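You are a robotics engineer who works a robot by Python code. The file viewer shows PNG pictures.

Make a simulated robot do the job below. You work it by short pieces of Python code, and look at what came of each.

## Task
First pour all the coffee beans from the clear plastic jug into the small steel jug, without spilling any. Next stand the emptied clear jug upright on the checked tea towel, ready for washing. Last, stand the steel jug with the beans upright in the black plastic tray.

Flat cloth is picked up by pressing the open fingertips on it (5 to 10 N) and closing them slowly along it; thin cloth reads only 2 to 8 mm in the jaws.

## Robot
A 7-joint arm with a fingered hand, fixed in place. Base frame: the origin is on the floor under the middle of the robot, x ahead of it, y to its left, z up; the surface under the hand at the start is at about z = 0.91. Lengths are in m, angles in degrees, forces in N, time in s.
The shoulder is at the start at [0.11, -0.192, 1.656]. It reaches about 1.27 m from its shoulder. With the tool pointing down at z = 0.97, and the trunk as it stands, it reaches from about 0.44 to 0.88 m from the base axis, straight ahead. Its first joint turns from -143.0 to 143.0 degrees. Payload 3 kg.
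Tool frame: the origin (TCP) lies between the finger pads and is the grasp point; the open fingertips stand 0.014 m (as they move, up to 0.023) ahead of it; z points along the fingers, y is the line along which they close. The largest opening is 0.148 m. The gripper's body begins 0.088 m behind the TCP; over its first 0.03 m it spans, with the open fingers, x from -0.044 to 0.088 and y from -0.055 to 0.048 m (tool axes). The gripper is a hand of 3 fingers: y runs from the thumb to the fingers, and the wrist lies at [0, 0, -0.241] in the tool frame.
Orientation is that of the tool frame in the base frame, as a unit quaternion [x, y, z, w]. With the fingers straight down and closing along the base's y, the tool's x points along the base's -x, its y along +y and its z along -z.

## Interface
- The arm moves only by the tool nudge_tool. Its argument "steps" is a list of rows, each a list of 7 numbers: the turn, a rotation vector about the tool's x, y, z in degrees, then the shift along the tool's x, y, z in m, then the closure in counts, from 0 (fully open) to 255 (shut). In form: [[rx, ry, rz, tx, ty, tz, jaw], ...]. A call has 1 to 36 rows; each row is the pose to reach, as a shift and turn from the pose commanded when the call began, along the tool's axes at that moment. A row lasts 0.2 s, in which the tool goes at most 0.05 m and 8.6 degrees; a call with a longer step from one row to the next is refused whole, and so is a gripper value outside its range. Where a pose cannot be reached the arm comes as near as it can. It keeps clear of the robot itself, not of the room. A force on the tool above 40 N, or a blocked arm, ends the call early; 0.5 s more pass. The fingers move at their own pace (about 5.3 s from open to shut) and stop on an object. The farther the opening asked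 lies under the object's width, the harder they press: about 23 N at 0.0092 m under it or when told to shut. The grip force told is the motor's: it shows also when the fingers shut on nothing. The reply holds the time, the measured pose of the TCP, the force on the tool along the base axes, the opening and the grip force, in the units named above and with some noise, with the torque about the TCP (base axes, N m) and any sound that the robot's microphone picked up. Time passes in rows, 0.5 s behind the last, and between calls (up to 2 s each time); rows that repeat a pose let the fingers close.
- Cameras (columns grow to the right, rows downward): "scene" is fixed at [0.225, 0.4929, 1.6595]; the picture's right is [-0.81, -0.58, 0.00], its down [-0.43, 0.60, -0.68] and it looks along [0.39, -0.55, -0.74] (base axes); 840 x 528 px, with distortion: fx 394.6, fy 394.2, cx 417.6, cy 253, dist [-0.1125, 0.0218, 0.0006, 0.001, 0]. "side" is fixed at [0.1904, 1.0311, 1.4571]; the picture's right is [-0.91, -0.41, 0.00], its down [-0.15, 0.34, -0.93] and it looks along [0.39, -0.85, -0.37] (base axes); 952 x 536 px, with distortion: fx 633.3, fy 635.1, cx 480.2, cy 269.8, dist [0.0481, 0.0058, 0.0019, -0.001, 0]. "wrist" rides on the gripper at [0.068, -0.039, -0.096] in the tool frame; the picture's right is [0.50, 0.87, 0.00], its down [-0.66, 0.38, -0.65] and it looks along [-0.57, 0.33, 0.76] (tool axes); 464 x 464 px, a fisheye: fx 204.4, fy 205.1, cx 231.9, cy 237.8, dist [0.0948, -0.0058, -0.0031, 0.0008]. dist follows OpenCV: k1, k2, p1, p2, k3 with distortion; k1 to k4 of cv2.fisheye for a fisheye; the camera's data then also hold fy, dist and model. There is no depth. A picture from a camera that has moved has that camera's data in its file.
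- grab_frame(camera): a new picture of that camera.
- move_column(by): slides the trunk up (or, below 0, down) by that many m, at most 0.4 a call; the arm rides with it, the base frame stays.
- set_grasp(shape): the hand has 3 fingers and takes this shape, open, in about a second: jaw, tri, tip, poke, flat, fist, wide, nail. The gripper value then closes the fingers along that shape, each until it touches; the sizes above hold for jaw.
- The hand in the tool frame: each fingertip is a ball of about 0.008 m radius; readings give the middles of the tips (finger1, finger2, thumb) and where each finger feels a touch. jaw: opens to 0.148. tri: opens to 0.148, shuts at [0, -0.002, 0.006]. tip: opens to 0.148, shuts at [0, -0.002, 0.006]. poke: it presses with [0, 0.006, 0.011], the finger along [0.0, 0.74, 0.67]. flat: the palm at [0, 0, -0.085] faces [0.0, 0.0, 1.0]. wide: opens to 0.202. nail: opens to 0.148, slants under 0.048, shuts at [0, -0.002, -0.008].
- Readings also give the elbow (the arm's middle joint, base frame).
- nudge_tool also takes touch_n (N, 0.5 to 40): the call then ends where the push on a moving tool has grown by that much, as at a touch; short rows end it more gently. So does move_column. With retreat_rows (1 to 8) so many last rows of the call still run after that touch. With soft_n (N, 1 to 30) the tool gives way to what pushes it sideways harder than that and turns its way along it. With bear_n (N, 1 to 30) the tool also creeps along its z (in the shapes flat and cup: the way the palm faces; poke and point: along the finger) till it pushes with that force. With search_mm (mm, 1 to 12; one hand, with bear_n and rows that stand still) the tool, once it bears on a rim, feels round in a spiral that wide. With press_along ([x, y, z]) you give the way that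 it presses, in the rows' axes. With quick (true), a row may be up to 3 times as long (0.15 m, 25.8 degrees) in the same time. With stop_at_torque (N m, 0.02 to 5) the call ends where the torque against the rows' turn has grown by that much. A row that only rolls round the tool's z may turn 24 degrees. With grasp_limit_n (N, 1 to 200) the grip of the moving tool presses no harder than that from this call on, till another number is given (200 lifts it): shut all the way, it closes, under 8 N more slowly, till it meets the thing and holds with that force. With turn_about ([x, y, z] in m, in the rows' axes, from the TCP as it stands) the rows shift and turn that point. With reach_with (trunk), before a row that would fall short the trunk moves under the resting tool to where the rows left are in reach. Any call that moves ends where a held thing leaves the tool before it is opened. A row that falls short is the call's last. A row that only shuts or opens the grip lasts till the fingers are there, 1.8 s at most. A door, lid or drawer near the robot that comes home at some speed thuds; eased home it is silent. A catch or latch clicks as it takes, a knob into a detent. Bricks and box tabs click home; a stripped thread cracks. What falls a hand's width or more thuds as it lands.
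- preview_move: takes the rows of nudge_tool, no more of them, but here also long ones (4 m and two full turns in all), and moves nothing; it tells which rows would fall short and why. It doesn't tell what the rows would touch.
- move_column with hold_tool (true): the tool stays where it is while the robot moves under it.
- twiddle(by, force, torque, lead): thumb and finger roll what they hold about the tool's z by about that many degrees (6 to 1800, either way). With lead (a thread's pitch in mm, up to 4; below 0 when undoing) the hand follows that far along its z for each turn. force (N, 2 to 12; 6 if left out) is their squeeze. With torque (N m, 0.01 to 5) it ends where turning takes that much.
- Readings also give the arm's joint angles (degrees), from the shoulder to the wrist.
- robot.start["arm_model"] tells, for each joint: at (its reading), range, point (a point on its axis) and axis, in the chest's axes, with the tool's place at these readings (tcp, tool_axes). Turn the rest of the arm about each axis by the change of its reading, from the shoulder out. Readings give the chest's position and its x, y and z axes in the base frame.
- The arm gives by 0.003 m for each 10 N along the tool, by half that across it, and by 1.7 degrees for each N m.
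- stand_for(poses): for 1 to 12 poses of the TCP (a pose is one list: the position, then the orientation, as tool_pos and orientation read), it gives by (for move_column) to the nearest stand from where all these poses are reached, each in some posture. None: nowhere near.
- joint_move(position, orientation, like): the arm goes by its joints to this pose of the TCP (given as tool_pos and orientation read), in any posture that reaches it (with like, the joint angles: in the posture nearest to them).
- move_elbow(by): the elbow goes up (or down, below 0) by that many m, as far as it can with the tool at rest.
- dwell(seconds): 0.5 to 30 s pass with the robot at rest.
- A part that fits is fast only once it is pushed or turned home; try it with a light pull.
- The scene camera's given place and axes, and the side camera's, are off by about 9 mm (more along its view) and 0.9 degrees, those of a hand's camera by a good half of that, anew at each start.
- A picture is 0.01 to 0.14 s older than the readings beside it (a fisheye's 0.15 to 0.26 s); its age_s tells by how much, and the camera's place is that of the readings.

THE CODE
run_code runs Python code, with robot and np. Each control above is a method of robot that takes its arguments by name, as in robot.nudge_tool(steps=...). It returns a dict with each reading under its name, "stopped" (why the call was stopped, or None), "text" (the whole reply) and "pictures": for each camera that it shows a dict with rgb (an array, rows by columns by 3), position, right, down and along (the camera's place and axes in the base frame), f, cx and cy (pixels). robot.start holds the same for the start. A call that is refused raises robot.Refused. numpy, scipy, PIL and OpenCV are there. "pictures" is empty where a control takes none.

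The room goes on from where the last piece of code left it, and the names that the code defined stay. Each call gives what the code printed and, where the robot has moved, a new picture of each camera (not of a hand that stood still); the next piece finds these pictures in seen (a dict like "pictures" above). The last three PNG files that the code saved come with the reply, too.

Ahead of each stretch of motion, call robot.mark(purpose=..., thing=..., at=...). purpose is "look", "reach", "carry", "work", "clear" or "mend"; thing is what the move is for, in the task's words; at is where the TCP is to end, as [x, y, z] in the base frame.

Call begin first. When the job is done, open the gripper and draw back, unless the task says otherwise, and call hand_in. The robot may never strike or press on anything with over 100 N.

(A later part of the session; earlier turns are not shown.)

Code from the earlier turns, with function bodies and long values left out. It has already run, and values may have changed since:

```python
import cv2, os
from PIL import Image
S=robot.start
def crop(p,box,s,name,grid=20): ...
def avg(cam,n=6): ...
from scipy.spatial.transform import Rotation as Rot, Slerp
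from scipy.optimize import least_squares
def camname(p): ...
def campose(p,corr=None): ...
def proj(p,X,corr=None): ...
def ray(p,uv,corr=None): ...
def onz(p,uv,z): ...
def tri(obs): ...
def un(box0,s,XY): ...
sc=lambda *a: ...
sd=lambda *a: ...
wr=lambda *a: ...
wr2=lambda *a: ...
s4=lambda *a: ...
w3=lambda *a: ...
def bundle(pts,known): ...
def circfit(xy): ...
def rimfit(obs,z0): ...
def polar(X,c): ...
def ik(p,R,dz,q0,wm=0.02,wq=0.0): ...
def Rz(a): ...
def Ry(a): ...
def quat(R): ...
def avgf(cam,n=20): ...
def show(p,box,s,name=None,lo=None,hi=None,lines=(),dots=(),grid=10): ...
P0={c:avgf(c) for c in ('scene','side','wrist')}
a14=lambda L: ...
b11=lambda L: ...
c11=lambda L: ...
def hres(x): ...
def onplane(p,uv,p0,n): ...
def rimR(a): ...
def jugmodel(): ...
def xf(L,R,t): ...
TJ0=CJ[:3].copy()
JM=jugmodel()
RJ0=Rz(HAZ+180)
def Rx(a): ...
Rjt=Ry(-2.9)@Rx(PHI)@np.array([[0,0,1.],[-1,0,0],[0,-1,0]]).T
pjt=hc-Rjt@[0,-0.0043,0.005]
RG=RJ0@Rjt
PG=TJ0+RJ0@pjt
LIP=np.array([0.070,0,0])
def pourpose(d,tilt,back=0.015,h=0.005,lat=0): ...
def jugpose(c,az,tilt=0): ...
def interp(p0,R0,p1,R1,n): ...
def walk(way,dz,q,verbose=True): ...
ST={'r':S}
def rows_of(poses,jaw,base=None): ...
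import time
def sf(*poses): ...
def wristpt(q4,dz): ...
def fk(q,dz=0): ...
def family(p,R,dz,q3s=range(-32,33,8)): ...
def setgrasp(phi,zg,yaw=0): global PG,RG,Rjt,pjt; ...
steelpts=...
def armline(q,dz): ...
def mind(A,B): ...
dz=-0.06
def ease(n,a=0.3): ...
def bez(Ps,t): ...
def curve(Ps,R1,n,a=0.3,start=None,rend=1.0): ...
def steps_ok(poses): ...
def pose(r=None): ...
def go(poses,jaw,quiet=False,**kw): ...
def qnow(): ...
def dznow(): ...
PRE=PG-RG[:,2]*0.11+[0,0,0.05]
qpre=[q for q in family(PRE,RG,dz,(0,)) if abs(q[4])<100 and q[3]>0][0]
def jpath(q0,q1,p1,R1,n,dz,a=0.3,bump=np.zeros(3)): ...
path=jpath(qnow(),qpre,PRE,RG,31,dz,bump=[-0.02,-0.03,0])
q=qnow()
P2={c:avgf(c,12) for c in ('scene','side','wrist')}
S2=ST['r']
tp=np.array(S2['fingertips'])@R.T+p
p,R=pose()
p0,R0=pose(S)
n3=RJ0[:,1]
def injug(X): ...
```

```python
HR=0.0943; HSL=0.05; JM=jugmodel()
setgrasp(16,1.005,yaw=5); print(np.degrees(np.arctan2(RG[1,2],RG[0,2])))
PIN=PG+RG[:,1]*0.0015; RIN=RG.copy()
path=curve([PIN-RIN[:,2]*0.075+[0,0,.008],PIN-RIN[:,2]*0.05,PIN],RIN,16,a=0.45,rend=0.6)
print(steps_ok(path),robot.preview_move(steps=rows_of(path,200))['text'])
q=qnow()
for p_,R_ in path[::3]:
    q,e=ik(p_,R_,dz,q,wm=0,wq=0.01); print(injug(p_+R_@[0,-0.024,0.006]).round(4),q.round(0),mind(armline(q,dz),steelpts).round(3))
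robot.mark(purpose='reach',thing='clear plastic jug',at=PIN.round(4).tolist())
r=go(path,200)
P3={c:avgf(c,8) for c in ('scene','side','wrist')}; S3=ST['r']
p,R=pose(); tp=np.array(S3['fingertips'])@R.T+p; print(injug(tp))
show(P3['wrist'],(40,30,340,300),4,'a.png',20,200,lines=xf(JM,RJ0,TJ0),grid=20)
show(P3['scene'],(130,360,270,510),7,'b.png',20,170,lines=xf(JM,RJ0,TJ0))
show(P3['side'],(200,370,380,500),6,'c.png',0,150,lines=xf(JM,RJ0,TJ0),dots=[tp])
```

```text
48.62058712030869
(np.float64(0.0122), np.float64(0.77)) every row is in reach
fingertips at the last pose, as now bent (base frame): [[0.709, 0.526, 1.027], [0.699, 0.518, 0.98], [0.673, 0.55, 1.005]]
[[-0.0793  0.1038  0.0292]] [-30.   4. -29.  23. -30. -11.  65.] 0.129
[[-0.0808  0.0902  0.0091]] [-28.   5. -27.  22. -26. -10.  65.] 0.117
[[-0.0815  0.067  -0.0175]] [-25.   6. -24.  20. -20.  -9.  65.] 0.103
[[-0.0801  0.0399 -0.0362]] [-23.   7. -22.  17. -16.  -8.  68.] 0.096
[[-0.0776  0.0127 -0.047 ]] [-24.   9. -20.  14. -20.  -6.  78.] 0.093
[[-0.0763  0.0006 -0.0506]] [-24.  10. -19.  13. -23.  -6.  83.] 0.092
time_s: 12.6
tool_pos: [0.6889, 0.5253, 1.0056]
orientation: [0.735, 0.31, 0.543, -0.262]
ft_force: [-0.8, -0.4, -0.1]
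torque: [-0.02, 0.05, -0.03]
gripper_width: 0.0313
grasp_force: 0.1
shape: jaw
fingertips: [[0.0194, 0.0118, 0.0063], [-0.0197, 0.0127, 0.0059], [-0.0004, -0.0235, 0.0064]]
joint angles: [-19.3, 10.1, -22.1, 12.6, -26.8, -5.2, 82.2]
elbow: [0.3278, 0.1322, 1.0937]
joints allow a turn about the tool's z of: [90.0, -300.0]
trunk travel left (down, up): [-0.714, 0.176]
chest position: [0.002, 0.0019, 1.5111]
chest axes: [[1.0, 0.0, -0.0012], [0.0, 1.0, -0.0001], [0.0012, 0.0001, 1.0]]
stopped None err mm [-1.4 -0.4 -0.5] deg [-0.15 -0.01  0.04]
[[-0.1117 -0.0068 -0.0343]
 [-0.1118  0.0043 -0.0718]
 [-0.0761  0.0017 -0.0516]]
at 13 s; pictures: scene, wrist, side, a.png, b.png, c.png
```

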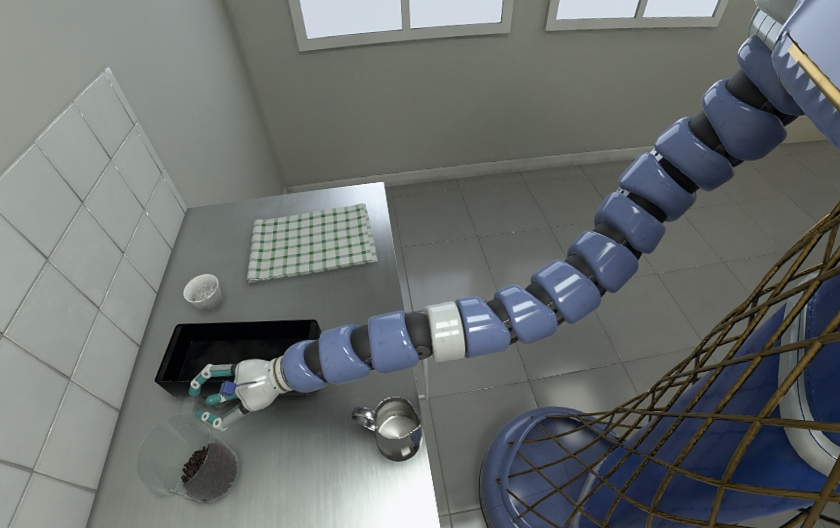

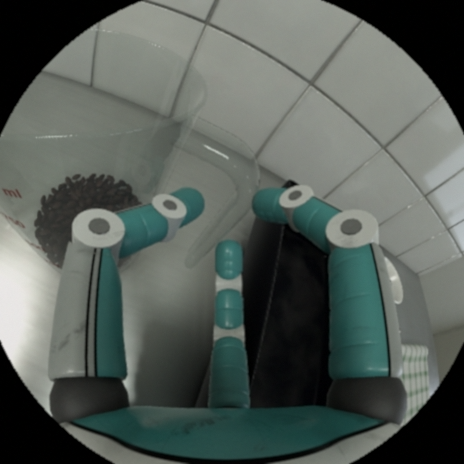

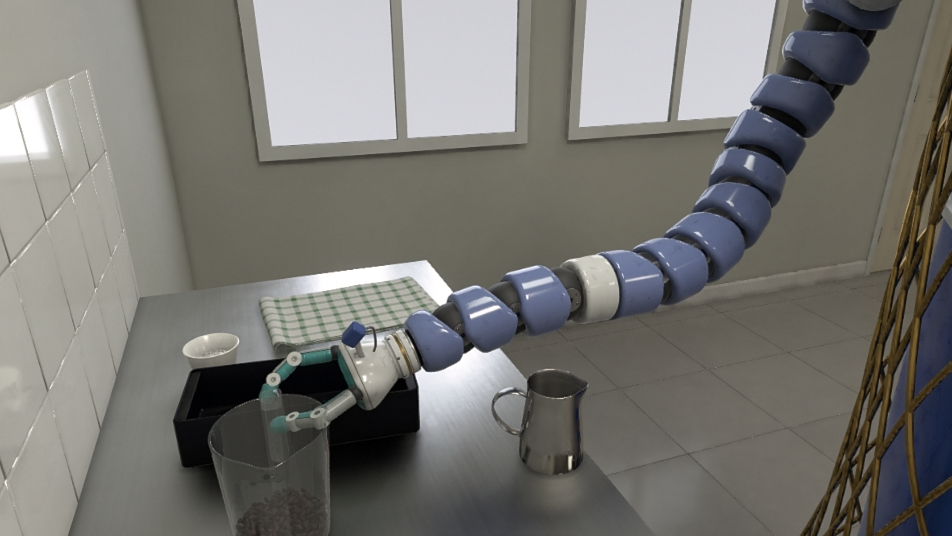

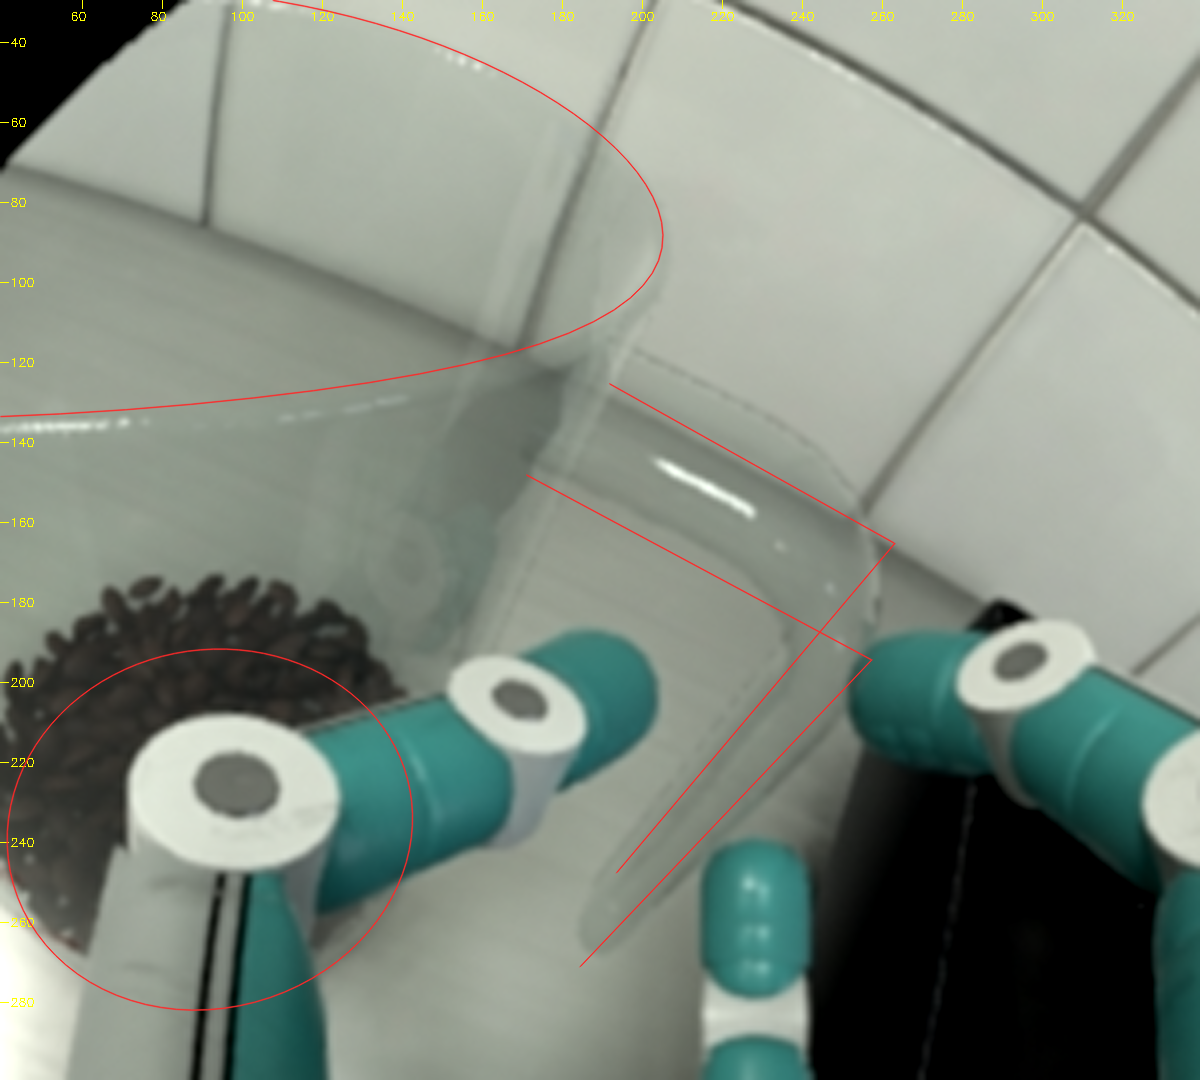

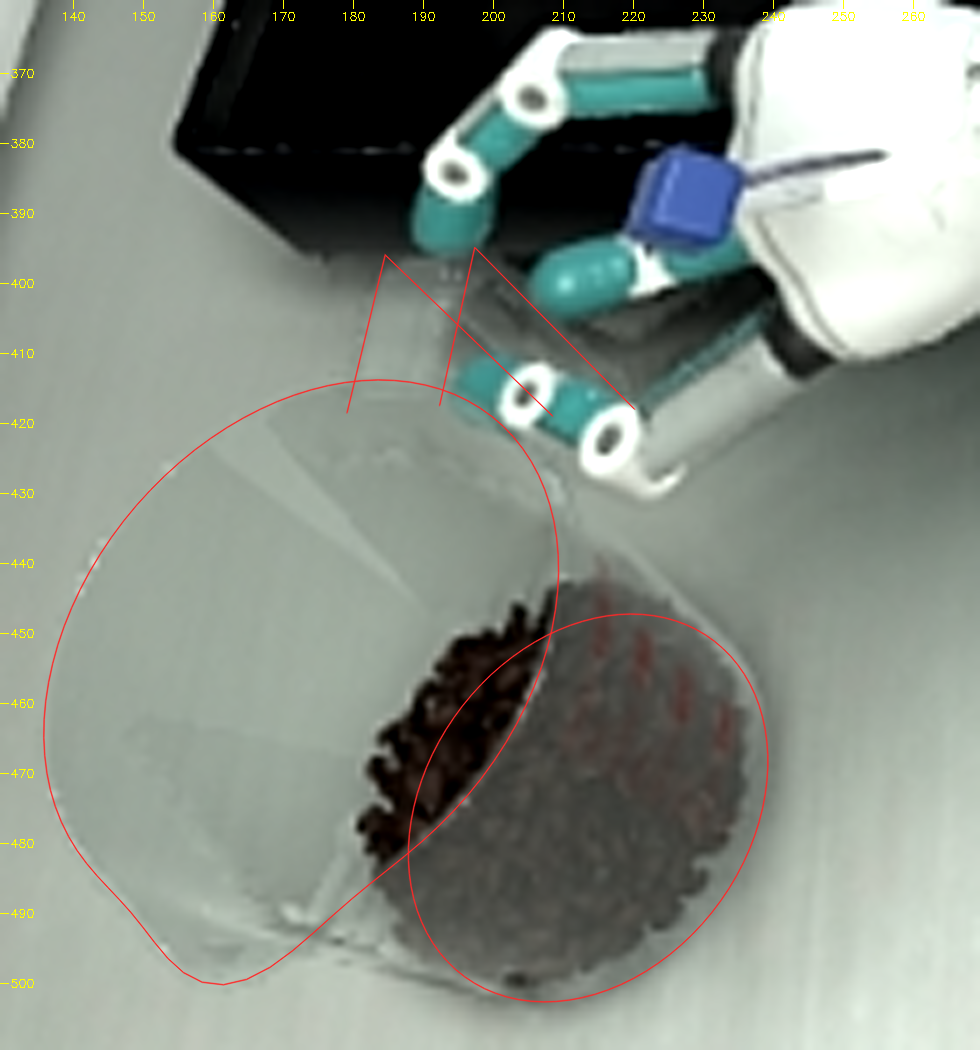

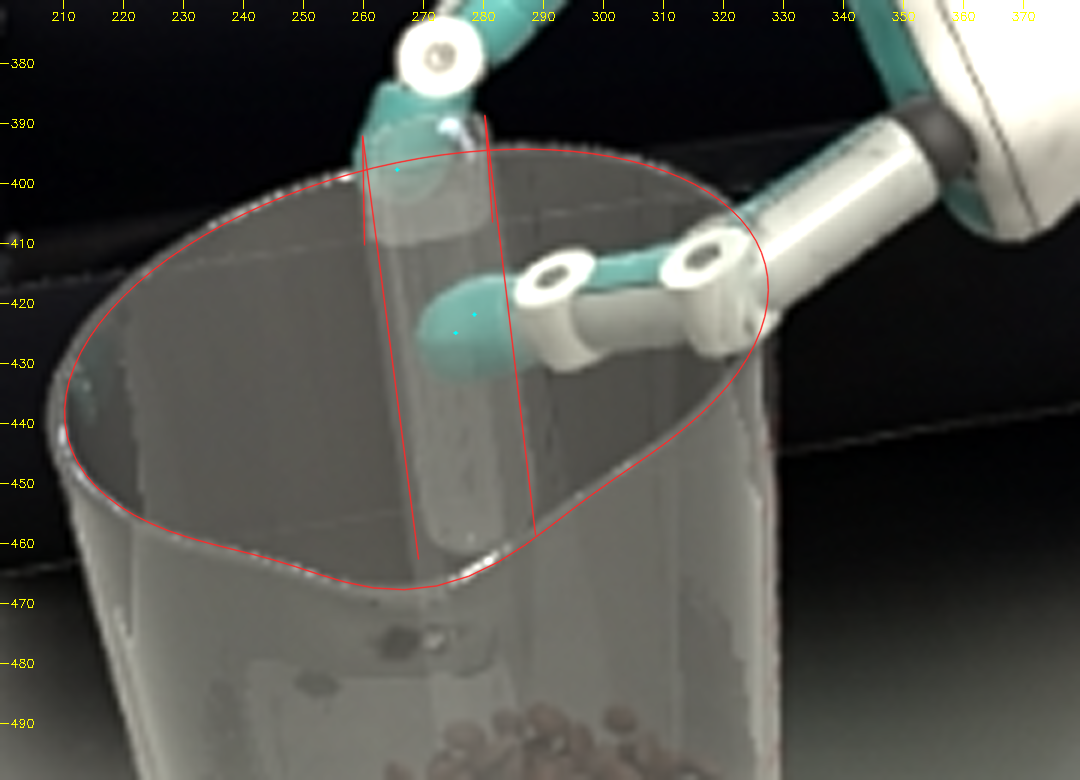

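```python
setgrasp(16,1.005,yaw=1.5)
path=curve([PG],RG,5); path+= [path[-1]]*2
robot.mark(purpose='reach',thing='clear plastic jug',at=PG.round(4).tolist())
r=go(path,[206,213,220,228,238,248,255])
P4={c:avgf(c,6) for c in ('scene','side','wrist')}; S4=ST['r']
p,R=pose(); tp=np.array(S4['fingertips'])@R.T+p; print(injug(tp))
show(P4['wrist'],(40,30,340,300),4,'a.png',20,200,lines=xf(JM,RJ0,TJ0),grid=20)
show(P4['side'],(200,370,380,500),6,'c.png',0,150,lines=xf(JM,RJ0,TJ0),dots=[tp])
```

```text
time_s: 14.5
tool_pos: [0.6887, 0.5276, 1.0057]
orientation: [0.746, 0.287, 0.548, -0.246]
ft_force: [0.5, -1.6, 0.3]
mean force: [0.49, -0.38, 0.25]
torque: [0.0, -0.02, -0.02]
gripper_width: 0.0215
grasp_force: 22.5
shape: jaw
fingertips: [[0.0059, 0.0058, 0.0013], [-0.0057, 0.006, 0.0011], [0.0, -0.0138, 0.0032]]
touch: [-, -, [0.0005, -0.0092, 0.0029]]
joint angles: [-28.3, 10.6, -18.1, 13.8, -39.0, -6.2, 102.3]
elbow: [0.317, 0.1395, 1.084]
joints allow a turn about the tool's z of: [70.0, -360.0]
trunk travel left (down, up): [-0.714, 0.176]
chest position: [0.002, 0.002, 1.5111]
chest axes: [[1.0, 0.0, -0.0012], [0.0, 1.0, -0.0001], [0.0012, 0.0001, 1.0]]
stopped None err mm [-0.1  0.8 -0.5] deg [-0.09  0.25  0.06]
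[[-0.1043  0.0012 -0.0456]
 [-0.104   0.0046 -0.0566]
 [-0.0844  0.0015 -0.0507]]
at 15 s; pictures: scene, wrist, side, a.png, c.png
```

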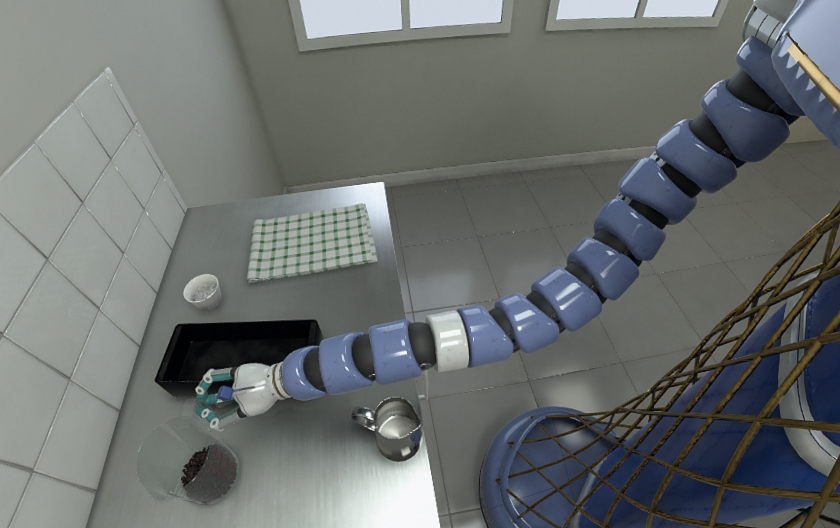

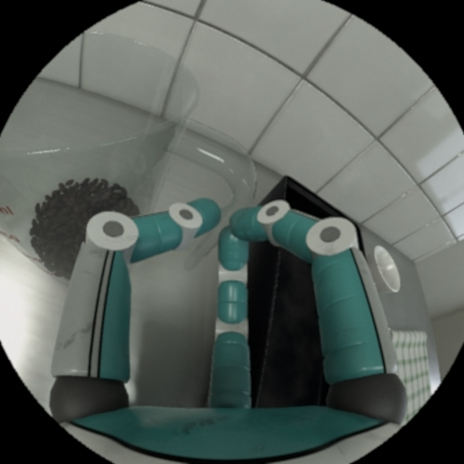

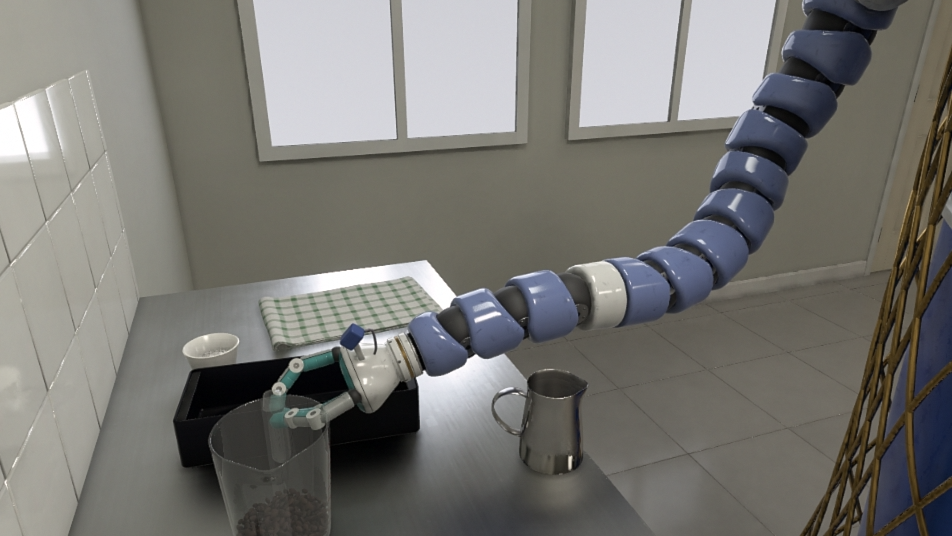

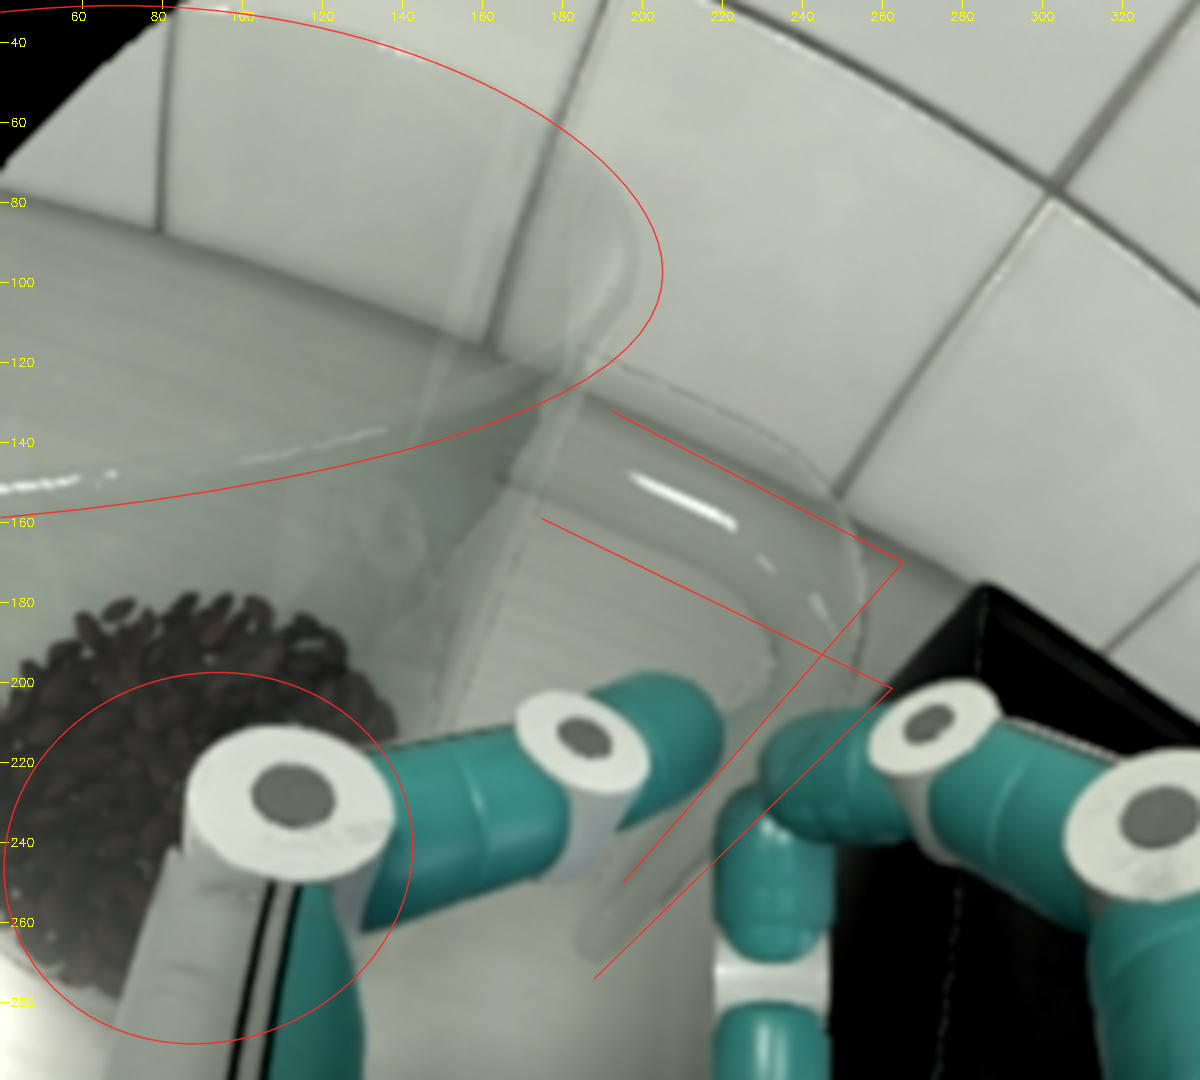

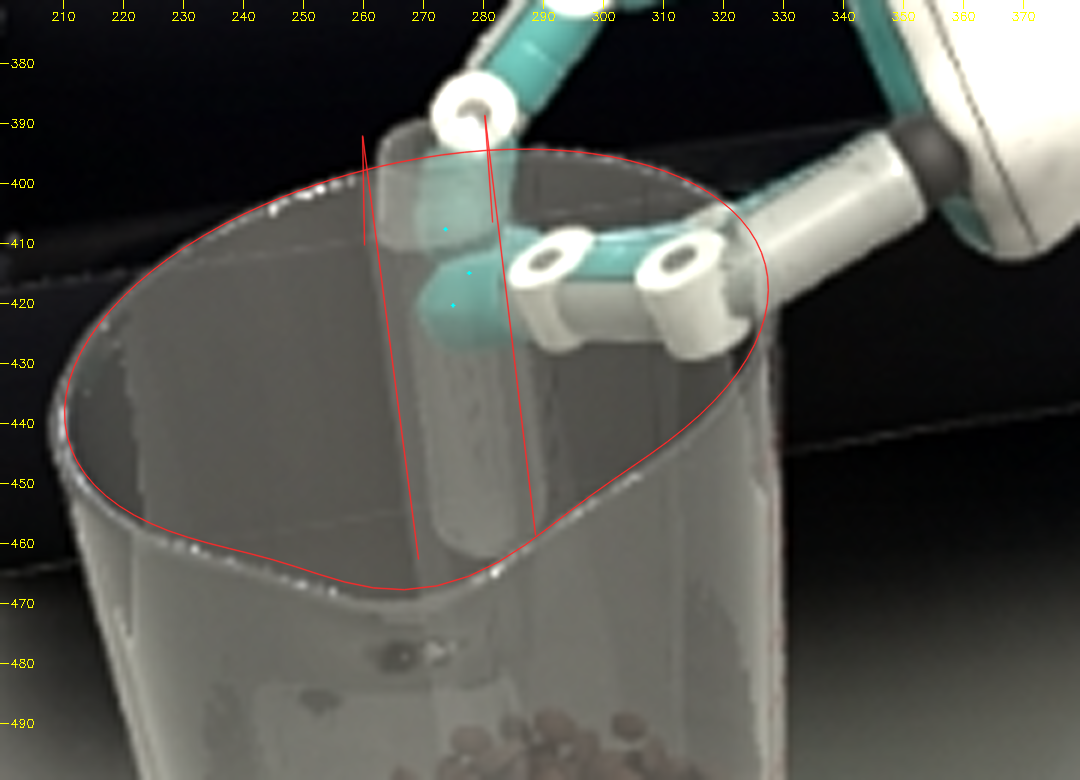

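```python
robot.mark(purpose='carry',thing='clear plastic jug',at=(PG+[0,0,.02]).round(4).tolist())
r=go(curve([PG+[0,0,.02]],RG,6,a=0.5),255)
P5={c:avgf(c,6) for c in ('scene','side','wrist')}; S5=ST['r']
def jugnow(r=None):
    p,R=pose(r); Rj=R@Rjt.T; return Rj,p-Rj@pjt
L=xf(JM,*jugnow())
show(P5['wrist'],(0,20,340,300),3.5,'a.png',20,200,lines=L,grid=20)
show(P5['scene'],(110,360,270,520),6,'b.png',20,170,lines=L)
show(P5['side'],(190,356,380,536),6,'c.png',0,150,lines=L)
```

```text
time_s: 16.1
tool_pos: [0.6878, 0.5286, 1.0253]
orientation: [0.746, 0.287, 0.549, -0.245]
ft_force: [-0.2, 0.1, -1.2]
torque: [-0.06, -0.06, -0.04]
gripper_width: 0.0217
grasp_force: 22.7
shape: jaw
fingertips: [[0.0066, 0.005, 0.0014], [-0.0041, 0.0074, 0.0009], [0.0, -0.0138, 0.0032]]
touch: [-, -, [0.0014, -0.0086, 0.0035]]
joint angles: [-27.4, 10.4, -19.4, 14.5, -37.3, -7.1, 97.9]
elbow: [0.3132, 0.1432, 1.0943]
joints allow a turn about the tool's z of: [70.0, -310.0]
trunk travel left (down, up): [-0.714, 0.176]
chest position: [0.002, 0.0021, 1.5111]
chest axes: [[1.0, 0.0, -0.0012], [0.0, 1.0, -0.0002], [0.0012, 0.0002, 1.0]]
stopped None err mm [-1.   1.8 -0.9] deg [-0.15  0.14 -0.03]
at 16 s; pictures: scene, wrist, side, a.png, b.png, c.png
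```

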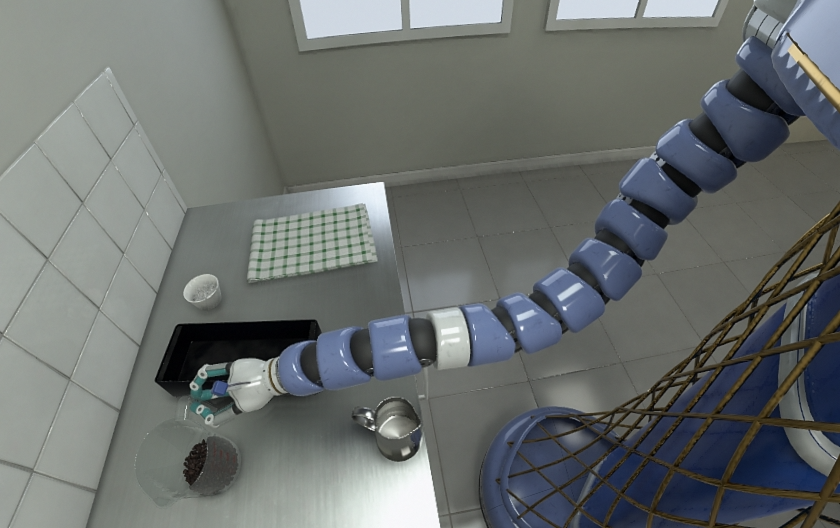

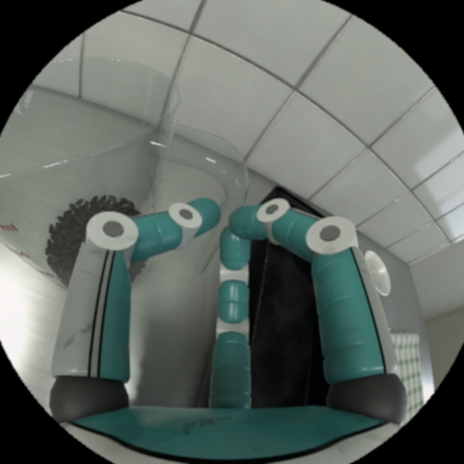

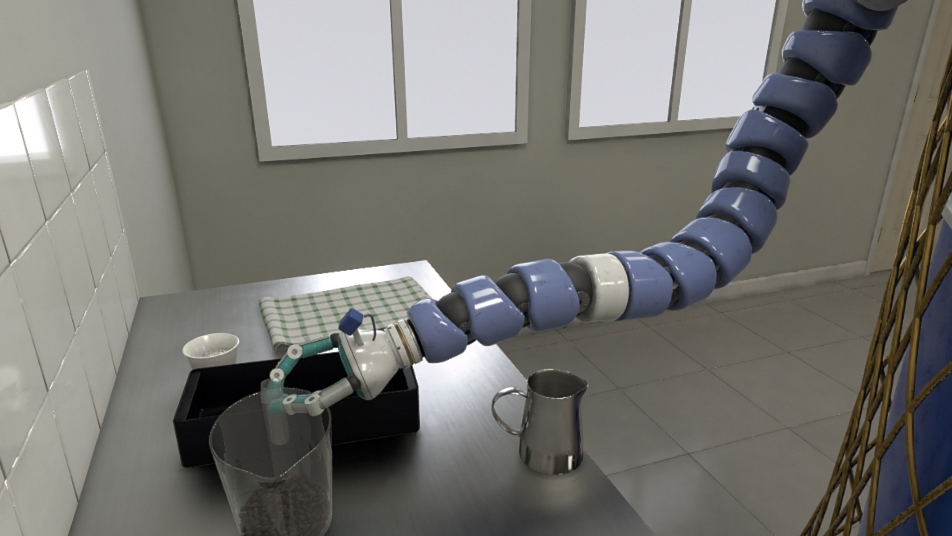

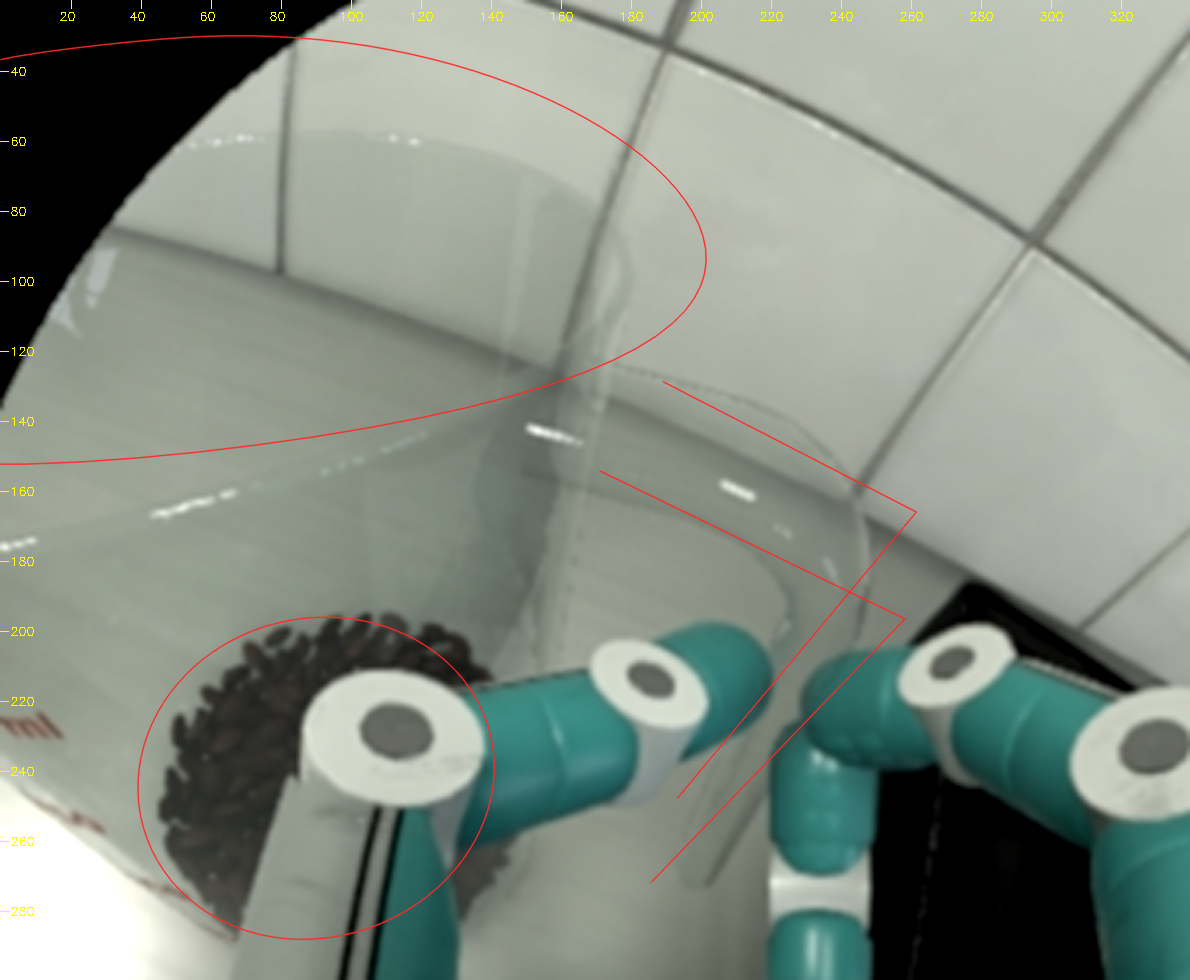

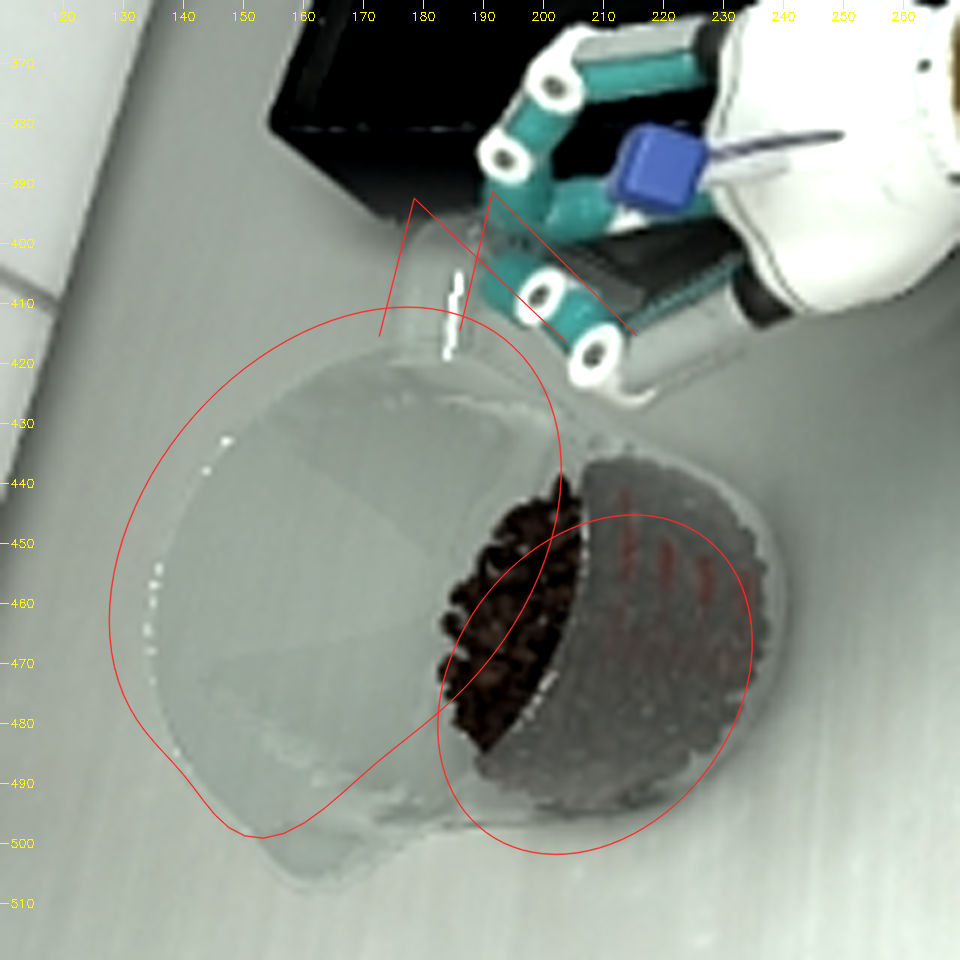

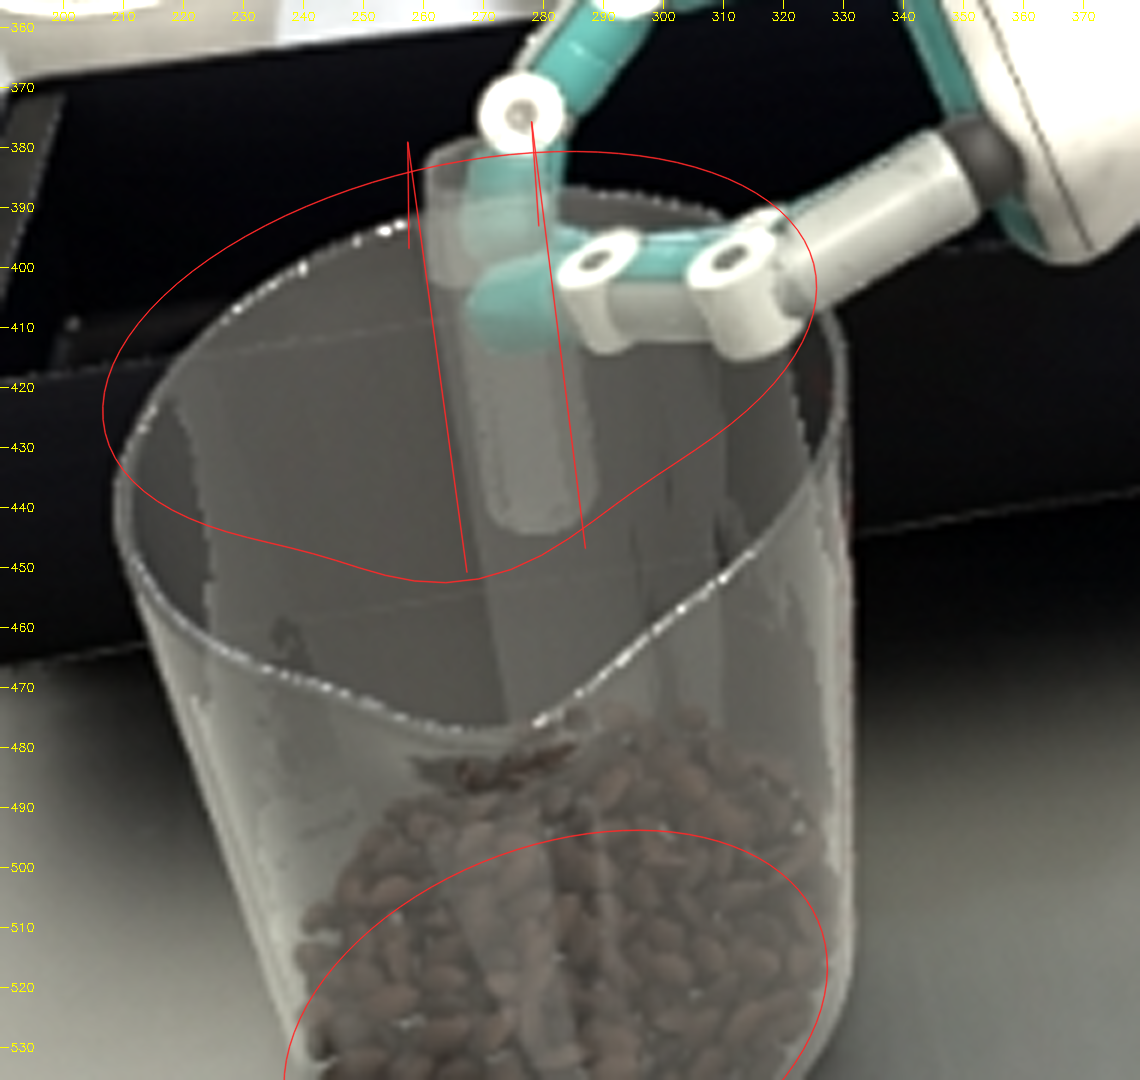

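```python
def rimpts(step=1.):
    a=np.arange(0,360,step); return np.c_[rimR(a)*np.cos(np.radians(a)),rimR(a)*np.sin(np.radians(a)),0*a]
RIM=rimpts(1.5)
def d2curve(C,uv):
    A=C; B=np.roll(C,-1,0); D=B-A; W=uv[:,None]-A[None]; t=np.clip((W*D).sum(2)/(D*D).sum(1),0,1); E=W-t[...,None]*D; d=np.linalg.norm(E,axis=2); i=d.argmin(1); k=np.arange(len(uv))
    return d[k,i]*np.sign(D[i,0]*E[k,i,1]-D[i,1]*E[k,i,0])
def fitjug(obs,Rj,tj,pin=None):
    def mk(x): return Rj@Rot.from_rotvec(x[:3]).as_matrix(),tj+Rj@x[3:]
    def res(x):
        R,t=mk(x); r=[d2curve(proj(p,RIM@R.T+t),np.array(uv))/(2. if camname(p)=='wrist' else .5) for p,uv in obs]
        r.append((R@pjt+t-(Rj@pjt+tj))/0.004); r.append(x[:3]/0.3)
        return np.concatenate(r)
    o=least_squares(res,np.zeros(6),x_scale=[.01]*3+[.001]*3,loss='soft_l1'); print('rot',np.degrees(o.x[:3]).round(2),'shift',o.x[3:].round(4),'rms',np.sqrt(np.mean(o.fun**2)).round(2)); return mk(o.x)
obs=[(P5['side'],un((190,356),6,[(385,231),(303,268),(240,308),(150,415),(122,490),(137,570),(200,635),(330,688),(430,722),(480,732),(540,721),(622,660),(723,578),(800,500),(838,380),(690,208),(600,195)])),
(P5['scene'],un((110,360),6,[(226,441),(206,469),(158,570),(147,630),(175,752),(310,882),(545,682),(585,540)])),
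(P5['wrist'],un((0,20),3.5,[(215,141),(405,140),(15,545),(190,505),(410,438),(628,270)]))]
Rj,tj=fitjug(obs,*jugnow())
L=xf(JM,Rj,tj); print('base min z',L[1][:,2].min(),'tcp in jug',(pose()[0]-tj)@Rj,pjt)
g=robot.grab_frame(camera='side'); print({k:v for k,v in g.items() if k!='pictures'})
```

```text
rot [0.72 8.66 1.05] shift [ 0.007   0.002  -0.0142] rms 0.63
base min z 0.9068840135398284 tcp in jug [-0.0993  0.0041 -0.0515] [-0.099   0.0047 -0.0501]
{'stopped': None, 'text': 'taken', 'taken': ''}
at 16 s; pictures: none, as the robot has not moved
```

```python
def prof(L,pw):
    z=np.linspace(-0.1487,0,60); return np.c_[0.058+z*0.0672+0.012*np.clip(1+z/L,0,1)**pw,0*z,z]
def rings(L,pw,zs):
    a=np.arange(-80,81,4.); return [np.c_[(r:=0.058+z*0.0672+(rimR(a)-0.058)*np.clip(1+z/L,0,1)**pw)*np.cos(np.radians(a)),r*np.sin(np.radians(a)),0*a+z] for z in zs]
a=show(P2['wrist'],(60,80,120,180),9,None,80,160); b=show(P2['wrist'],(60,80,120,180),9,None,80,160,lines=xf([prof(.03,2)],RJ0,TJ0))
Image.fromarray(np.hstack([a,b])).save('a.png')
a=show(P0['scene'],(135,470,215,510),12,None,70,150); b=show(P0['scene'],(135,470,215,510),12,None,70,150,lines=xf(rings(.03,2,[0,-.01,-.02,-.03,-.04,-.05]),RJ0,TJ0))
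Image.fromarray(np.vstack([a,b])).save('b.png')
print(os.cpu_count())
```

```text
2
at 16 s; pictures: a.png, b.png
```

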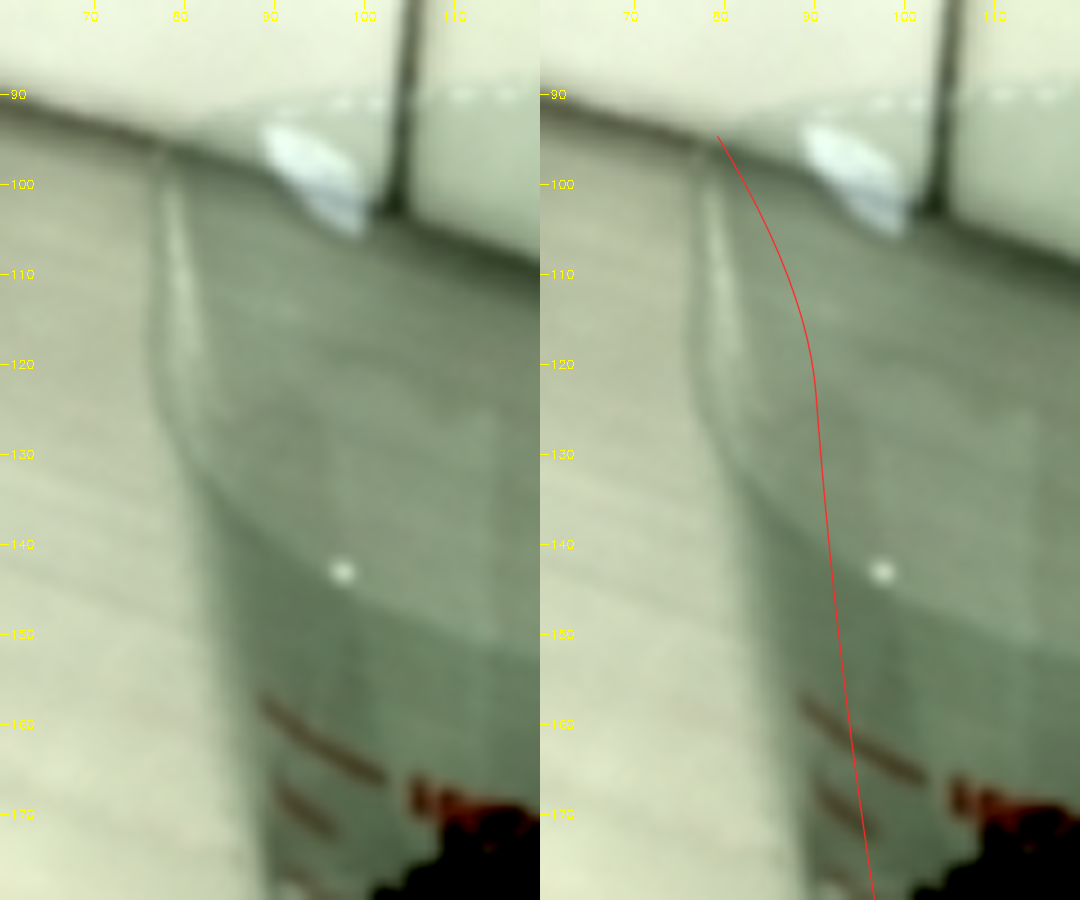

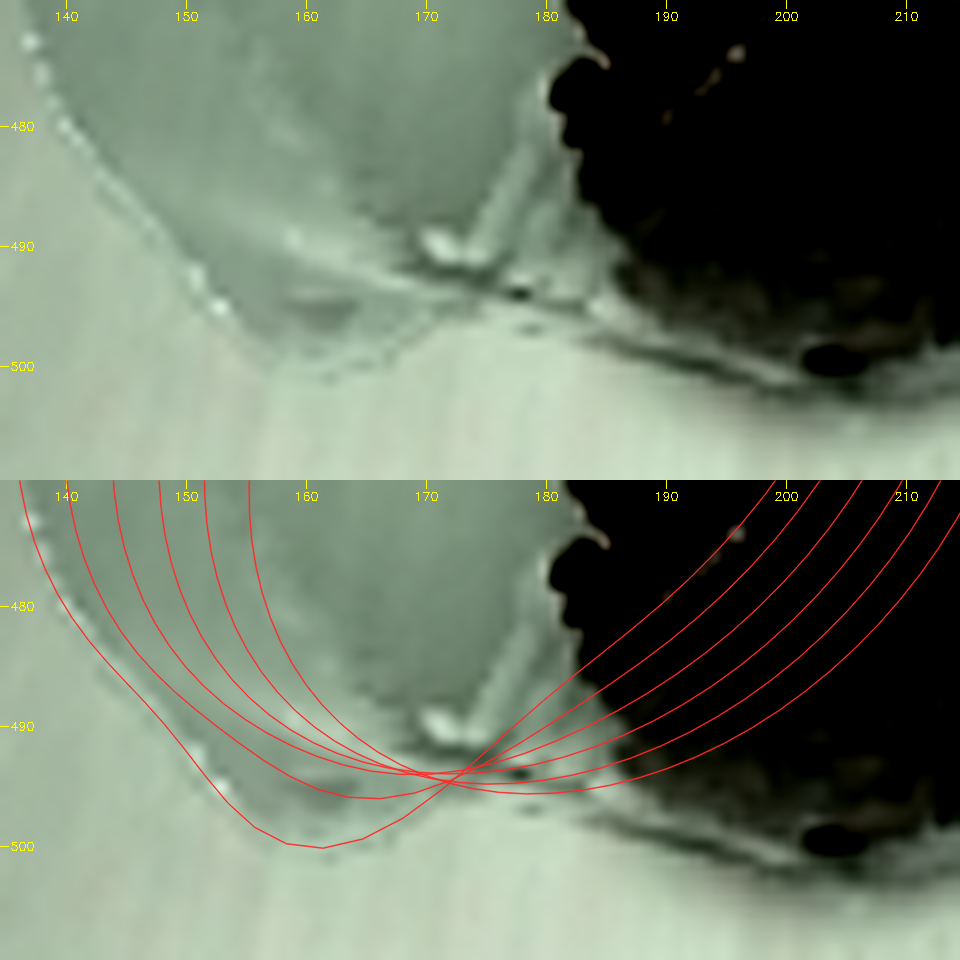

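```python
from scipy.spatial import cKDTree
def dem(muw=0.35,mub=0.25,rate=1.5,K=None,seed=0,N=480,t_fast=84,tmax=22,spout=0.012):
    rg=np.random.default_rng(seed); rad=0.0035*rg.uniform(.88,1.12,N); m=0.065/N; k=50.; dt=3.5e-4; cn=0.5*np.sqrt(k*m); H=0.146
    g=np.mgrid[-6:7,-6:7,0:12].reshape(3,-1).T*0.008; g=g[np.hypot(g[:,0],g[:,1])<0.042]; g=g[np.argsort(g[:,2],kind='stable')][:N]
    X=g+[0,0,-H+.005]+rg.normal(0,2e-4,(N,3)); V=np.zeros((N,3)); alive=np.ones(N,bool); Sw=np.zeros((N,3)); Sb=np.zeros((N,3))
    keys=np.zeros(0,int); Sp=np.zeros((0,3)); ex=[]; t=0; it=0; da=0; dw=0; M0=None
    def fr(n,ov,vr,Sx,mu):
        vn=(vr*n).sum(1); fn=np.maximum(0,k*ov-cn*vn)*(ov>0); vt=vr-vn[:,None]*n
        Sx=Sx+vt*dt; Sx-=(Sx*n).sum(1)[:,None]*n; ft=-0.6*k*Sx-0.3*cn*vt; a=np.sqrt((ft*ft).sum(1))+1e-15; s=np.minimum(1,mu*fn/a)[:,None]
        return fn[:,None]*n+ft*s,Sx*s
    while t<tmax and alive.any():
        if it%5==0:
            pr=cKDTree(X).query_pairs(0.009,output_type='ndarray'); kk=pr[:,0]*N+pr[:,1]; o=np.argsort(kk); pr=pr[o]; kk=kk[o]; Sn=np.zeros((len(kk),3))
            if len(keys): ix=np.minimum(np.searchsorted(keys,kk),len(keys)-1); ok=keys[ix]==kk; Sn[ok]=Sp[ix[ok]]
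            keys,Sp=kk,Sn; I,J=pr.T; rs=rad[I]+rad[J]
        th=np.radians(np.interp(t,[0,.4,2.4],[20,30,t_fast]) if t<2.4 else t_fast+rate*(t-2.4))+da
        gv=9.81*np.array([np.sin(th),0,-np.cos(th)])
        if K and t>2.4:
            M=m*((X[alive,2]+.05)*gv[0]-(X[alive,0]+.094)*gv[2]).sum()+0.09*(-0.03*gv[0]-0.08*gv[2])
            if M0 is None: M0=M
            dw+=dt*(M-M0-K*da-0.03*dw)/0.0018; da+=dt*dw
        F=np.tile(m*gv,(N,1))
        d=X[I]-X[J]; L=np.sqrt((d*d).sum(1)); f,Sp=fr(d/L[:,None],rs-L,V[I]-V[J],Sp,mub)
        for c in range(3): F[:,c]+=np.bincount(I,f[:,c],N)-np.bincount(J,f[:,c],N)
        r=np.hypot(X[:,0],X[:,1]); a=np.arctan2(X[:,1],X[:,0]); u=np.clip(1+X[:,2]/.03,0,1.1); e=spout*np.exp(-(a/.314)**2)
        Rw=0.0568+0.0672*X[:,2]+e*u*u; dz_=0.0672+e*2*u/.03; dth=-2*a/.314**2*e*u*u/Rw; ca,sa=X[:,0]/r,X[:,1]/r
        n=np.stack([-ca-dth*sa,-sa+dth*ca,dz_],1); nn=np.sqrt((n*n).sum(1))
        f,Sw=fr(n/nn[:,None],(rad-(Rw-r)/nn)*alive,V,Sw,muw); F+=f
        f,Sb=fr(np.tile([0,0,1.],(N,1)),rad-(X[:,2]+H),V,Sb,muw); F+=f
        V+=F*(dt/m); V[~alive]=0; X+=V*dt; t+=dt; it+=1
        for i in np.nonzero(alive&(X[:,2]>0.001))[0]:
            R=Ry(np.degrees(th)); ex.append([t,np.degrees(th),np.degrees(da),*(R@(X[i]-LIP)),*(R@V[i])]); alive[i]=False; X[i]=[0.01,0,1+i*.1]
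    return np.array(ex)
def land(ex,back,h):
    z=ex[:,5]+h-0.002; vz=ex[:,8]; T=np.where(z>0,(vz+np.sqrt(vz**2+2*9.81*np.maximum(z,0)))/9.81,0)
    return np.hypot(ex[:,3]+ex[:,6]*T-back,ex[:,4]+ex[:,7]*T)
def rep(ex):
    h,_=np.histogram(ex[:,0],np.arange(0,30,.2))
    print(' n',len(ex),'tilt 1/10/50/90/100%',np.percentile(ex[:,1],[0,10,50,90,100]).round(1),'da',ex[[0,-1],2].round(1),'peak/s',h.max()*5,'|y| max',np.sort(abs(ex[:,4]))[[-10,-3,-1]].round(4),'vx max',ex[:,6].max().round(2))
    for hh in (0,0.008): print('   h',hh,[(b,int((land(ex,b,hh)>0.032).sum()),float(land(ex,b,hh).max().round(3))) for b in (0.005,0.012,0.018,0.025)])
t0=time.time(); E={}
for K in (None,0.7):
    E[K]=dem(K=K); print(K,time.time()-t0); rep(E[K])
```

```text
None 24.21182632446289
 n 480 tilt 1/10/50/90/100% [101.8 102.6 105.  107.1 108. ] da [0. 0.] peak/s 190 |y| max [0.0114 0.0136 0.0151] vx max 0.39
   h 0 [(0.005, 0, 0.015), (0.012, 0, 0.014), (0.018, 0, 0.015), (0.025, 0, 0.022)]
   h 0.008 [(0.005, 0, 0.017), (0.012, 0, 0.013), (0.018, 0, 0.013), (0.025, 0, 0.019)]
0.7 50.635897159576416
 n 480 tilt 1/10/50/90/100% [ 99.2 102.9 106.  108.7 109.4] da [-1.9  1. ] peak/s 255 |y| max [0.014  0.0162 0.0165] vx max 0.41
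   h 0 [(0.005, 0, 0.017), (0.012, 0, 0.015), (0.018, 0, 0.017), (0.025, 0, 0.022)]
   h 0.008 [(0.005, 0, 0.019), (0.012, 0, 0.016), (0.018, 0, 0.015), (0.025, 0, 0.019)]
at 16 s; pictures: none, as the robot has not moved
```

```python
for kw in (dict(muw=0.25,mub=0.5,K=0.5),dict(muw=0.3,mub=0.4,K=0.6,spout=0.0),dict(muw=0.3,mub=0.4,K=0.6,rate=4)):
    ex=dem(**kw); print(kw); rep(ex)
```

```text
{'muw': 0.25, 'mub': 0.5, 'K': 0.5}
 n 480 tilt 1/10/50/90/100% [ 99.8 101.9 105.7 107.6 107.6] da [-4.   1.5] peak/s 1100 |y| max [0.0287 0.0368 0.038 ] vx max 0.61
   h 0 [(0.005, 117, 0.06), (0.012, 83, 0.053), (0.018, 57, 0.047), (0.025, 31, 0.041)]
   h 0.008 [(0.005, 132, 0.063), (0.012, 101, 0.056), (0.018, 72, 0.05), (0.025, 41, 0.043)]
{'muw': 0.3, 'mub': 0.4, 'K': 0.6, 'spout': 0.0}
 n 480 tilt 1/10/50/90/100% [101.5 102.9 105.5 107.9 108.6] da [-2.6  1.3] peak/s 420 |y| max [0.0215 0.0234 0.0274] vx max 0.53
   h 0 [(0.005, 1, 0.033), (0.012, 0, 0.029), (0.018, 0, 0.025), (0.025, 0, 0.026)]
   h 0.008 [(0.005, 3, 0.036), (0.012, 0, 0.031), (0.018, 0, 0.027), (0.025, 0, 0.025)]
{'muw': 0.3, 'mub': 0.4, 'K': 0.6, 'rate': 4}
 n 480 tilt 1/10/50/90/100% [ 99.3 102.9 106.9 110.1 111.4] da [-2.8  1. ] peak/s 535 |y| max [0.0182 0.0196 0.0198] vx max 0.62
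   h 0 [(0.005, 0, 0.026), (0.012, 0, 0.023), (0.018, 0, 0.022), (0.025, 0, 0.023)]
   h 0.008 [(0.005, 0, 0.029), (0.012, 0, 0.026), (0.018, 0, 0.024), (0.025, 0, 0.024)]
at 16 s; pictures: none, as the robot has not moved
```

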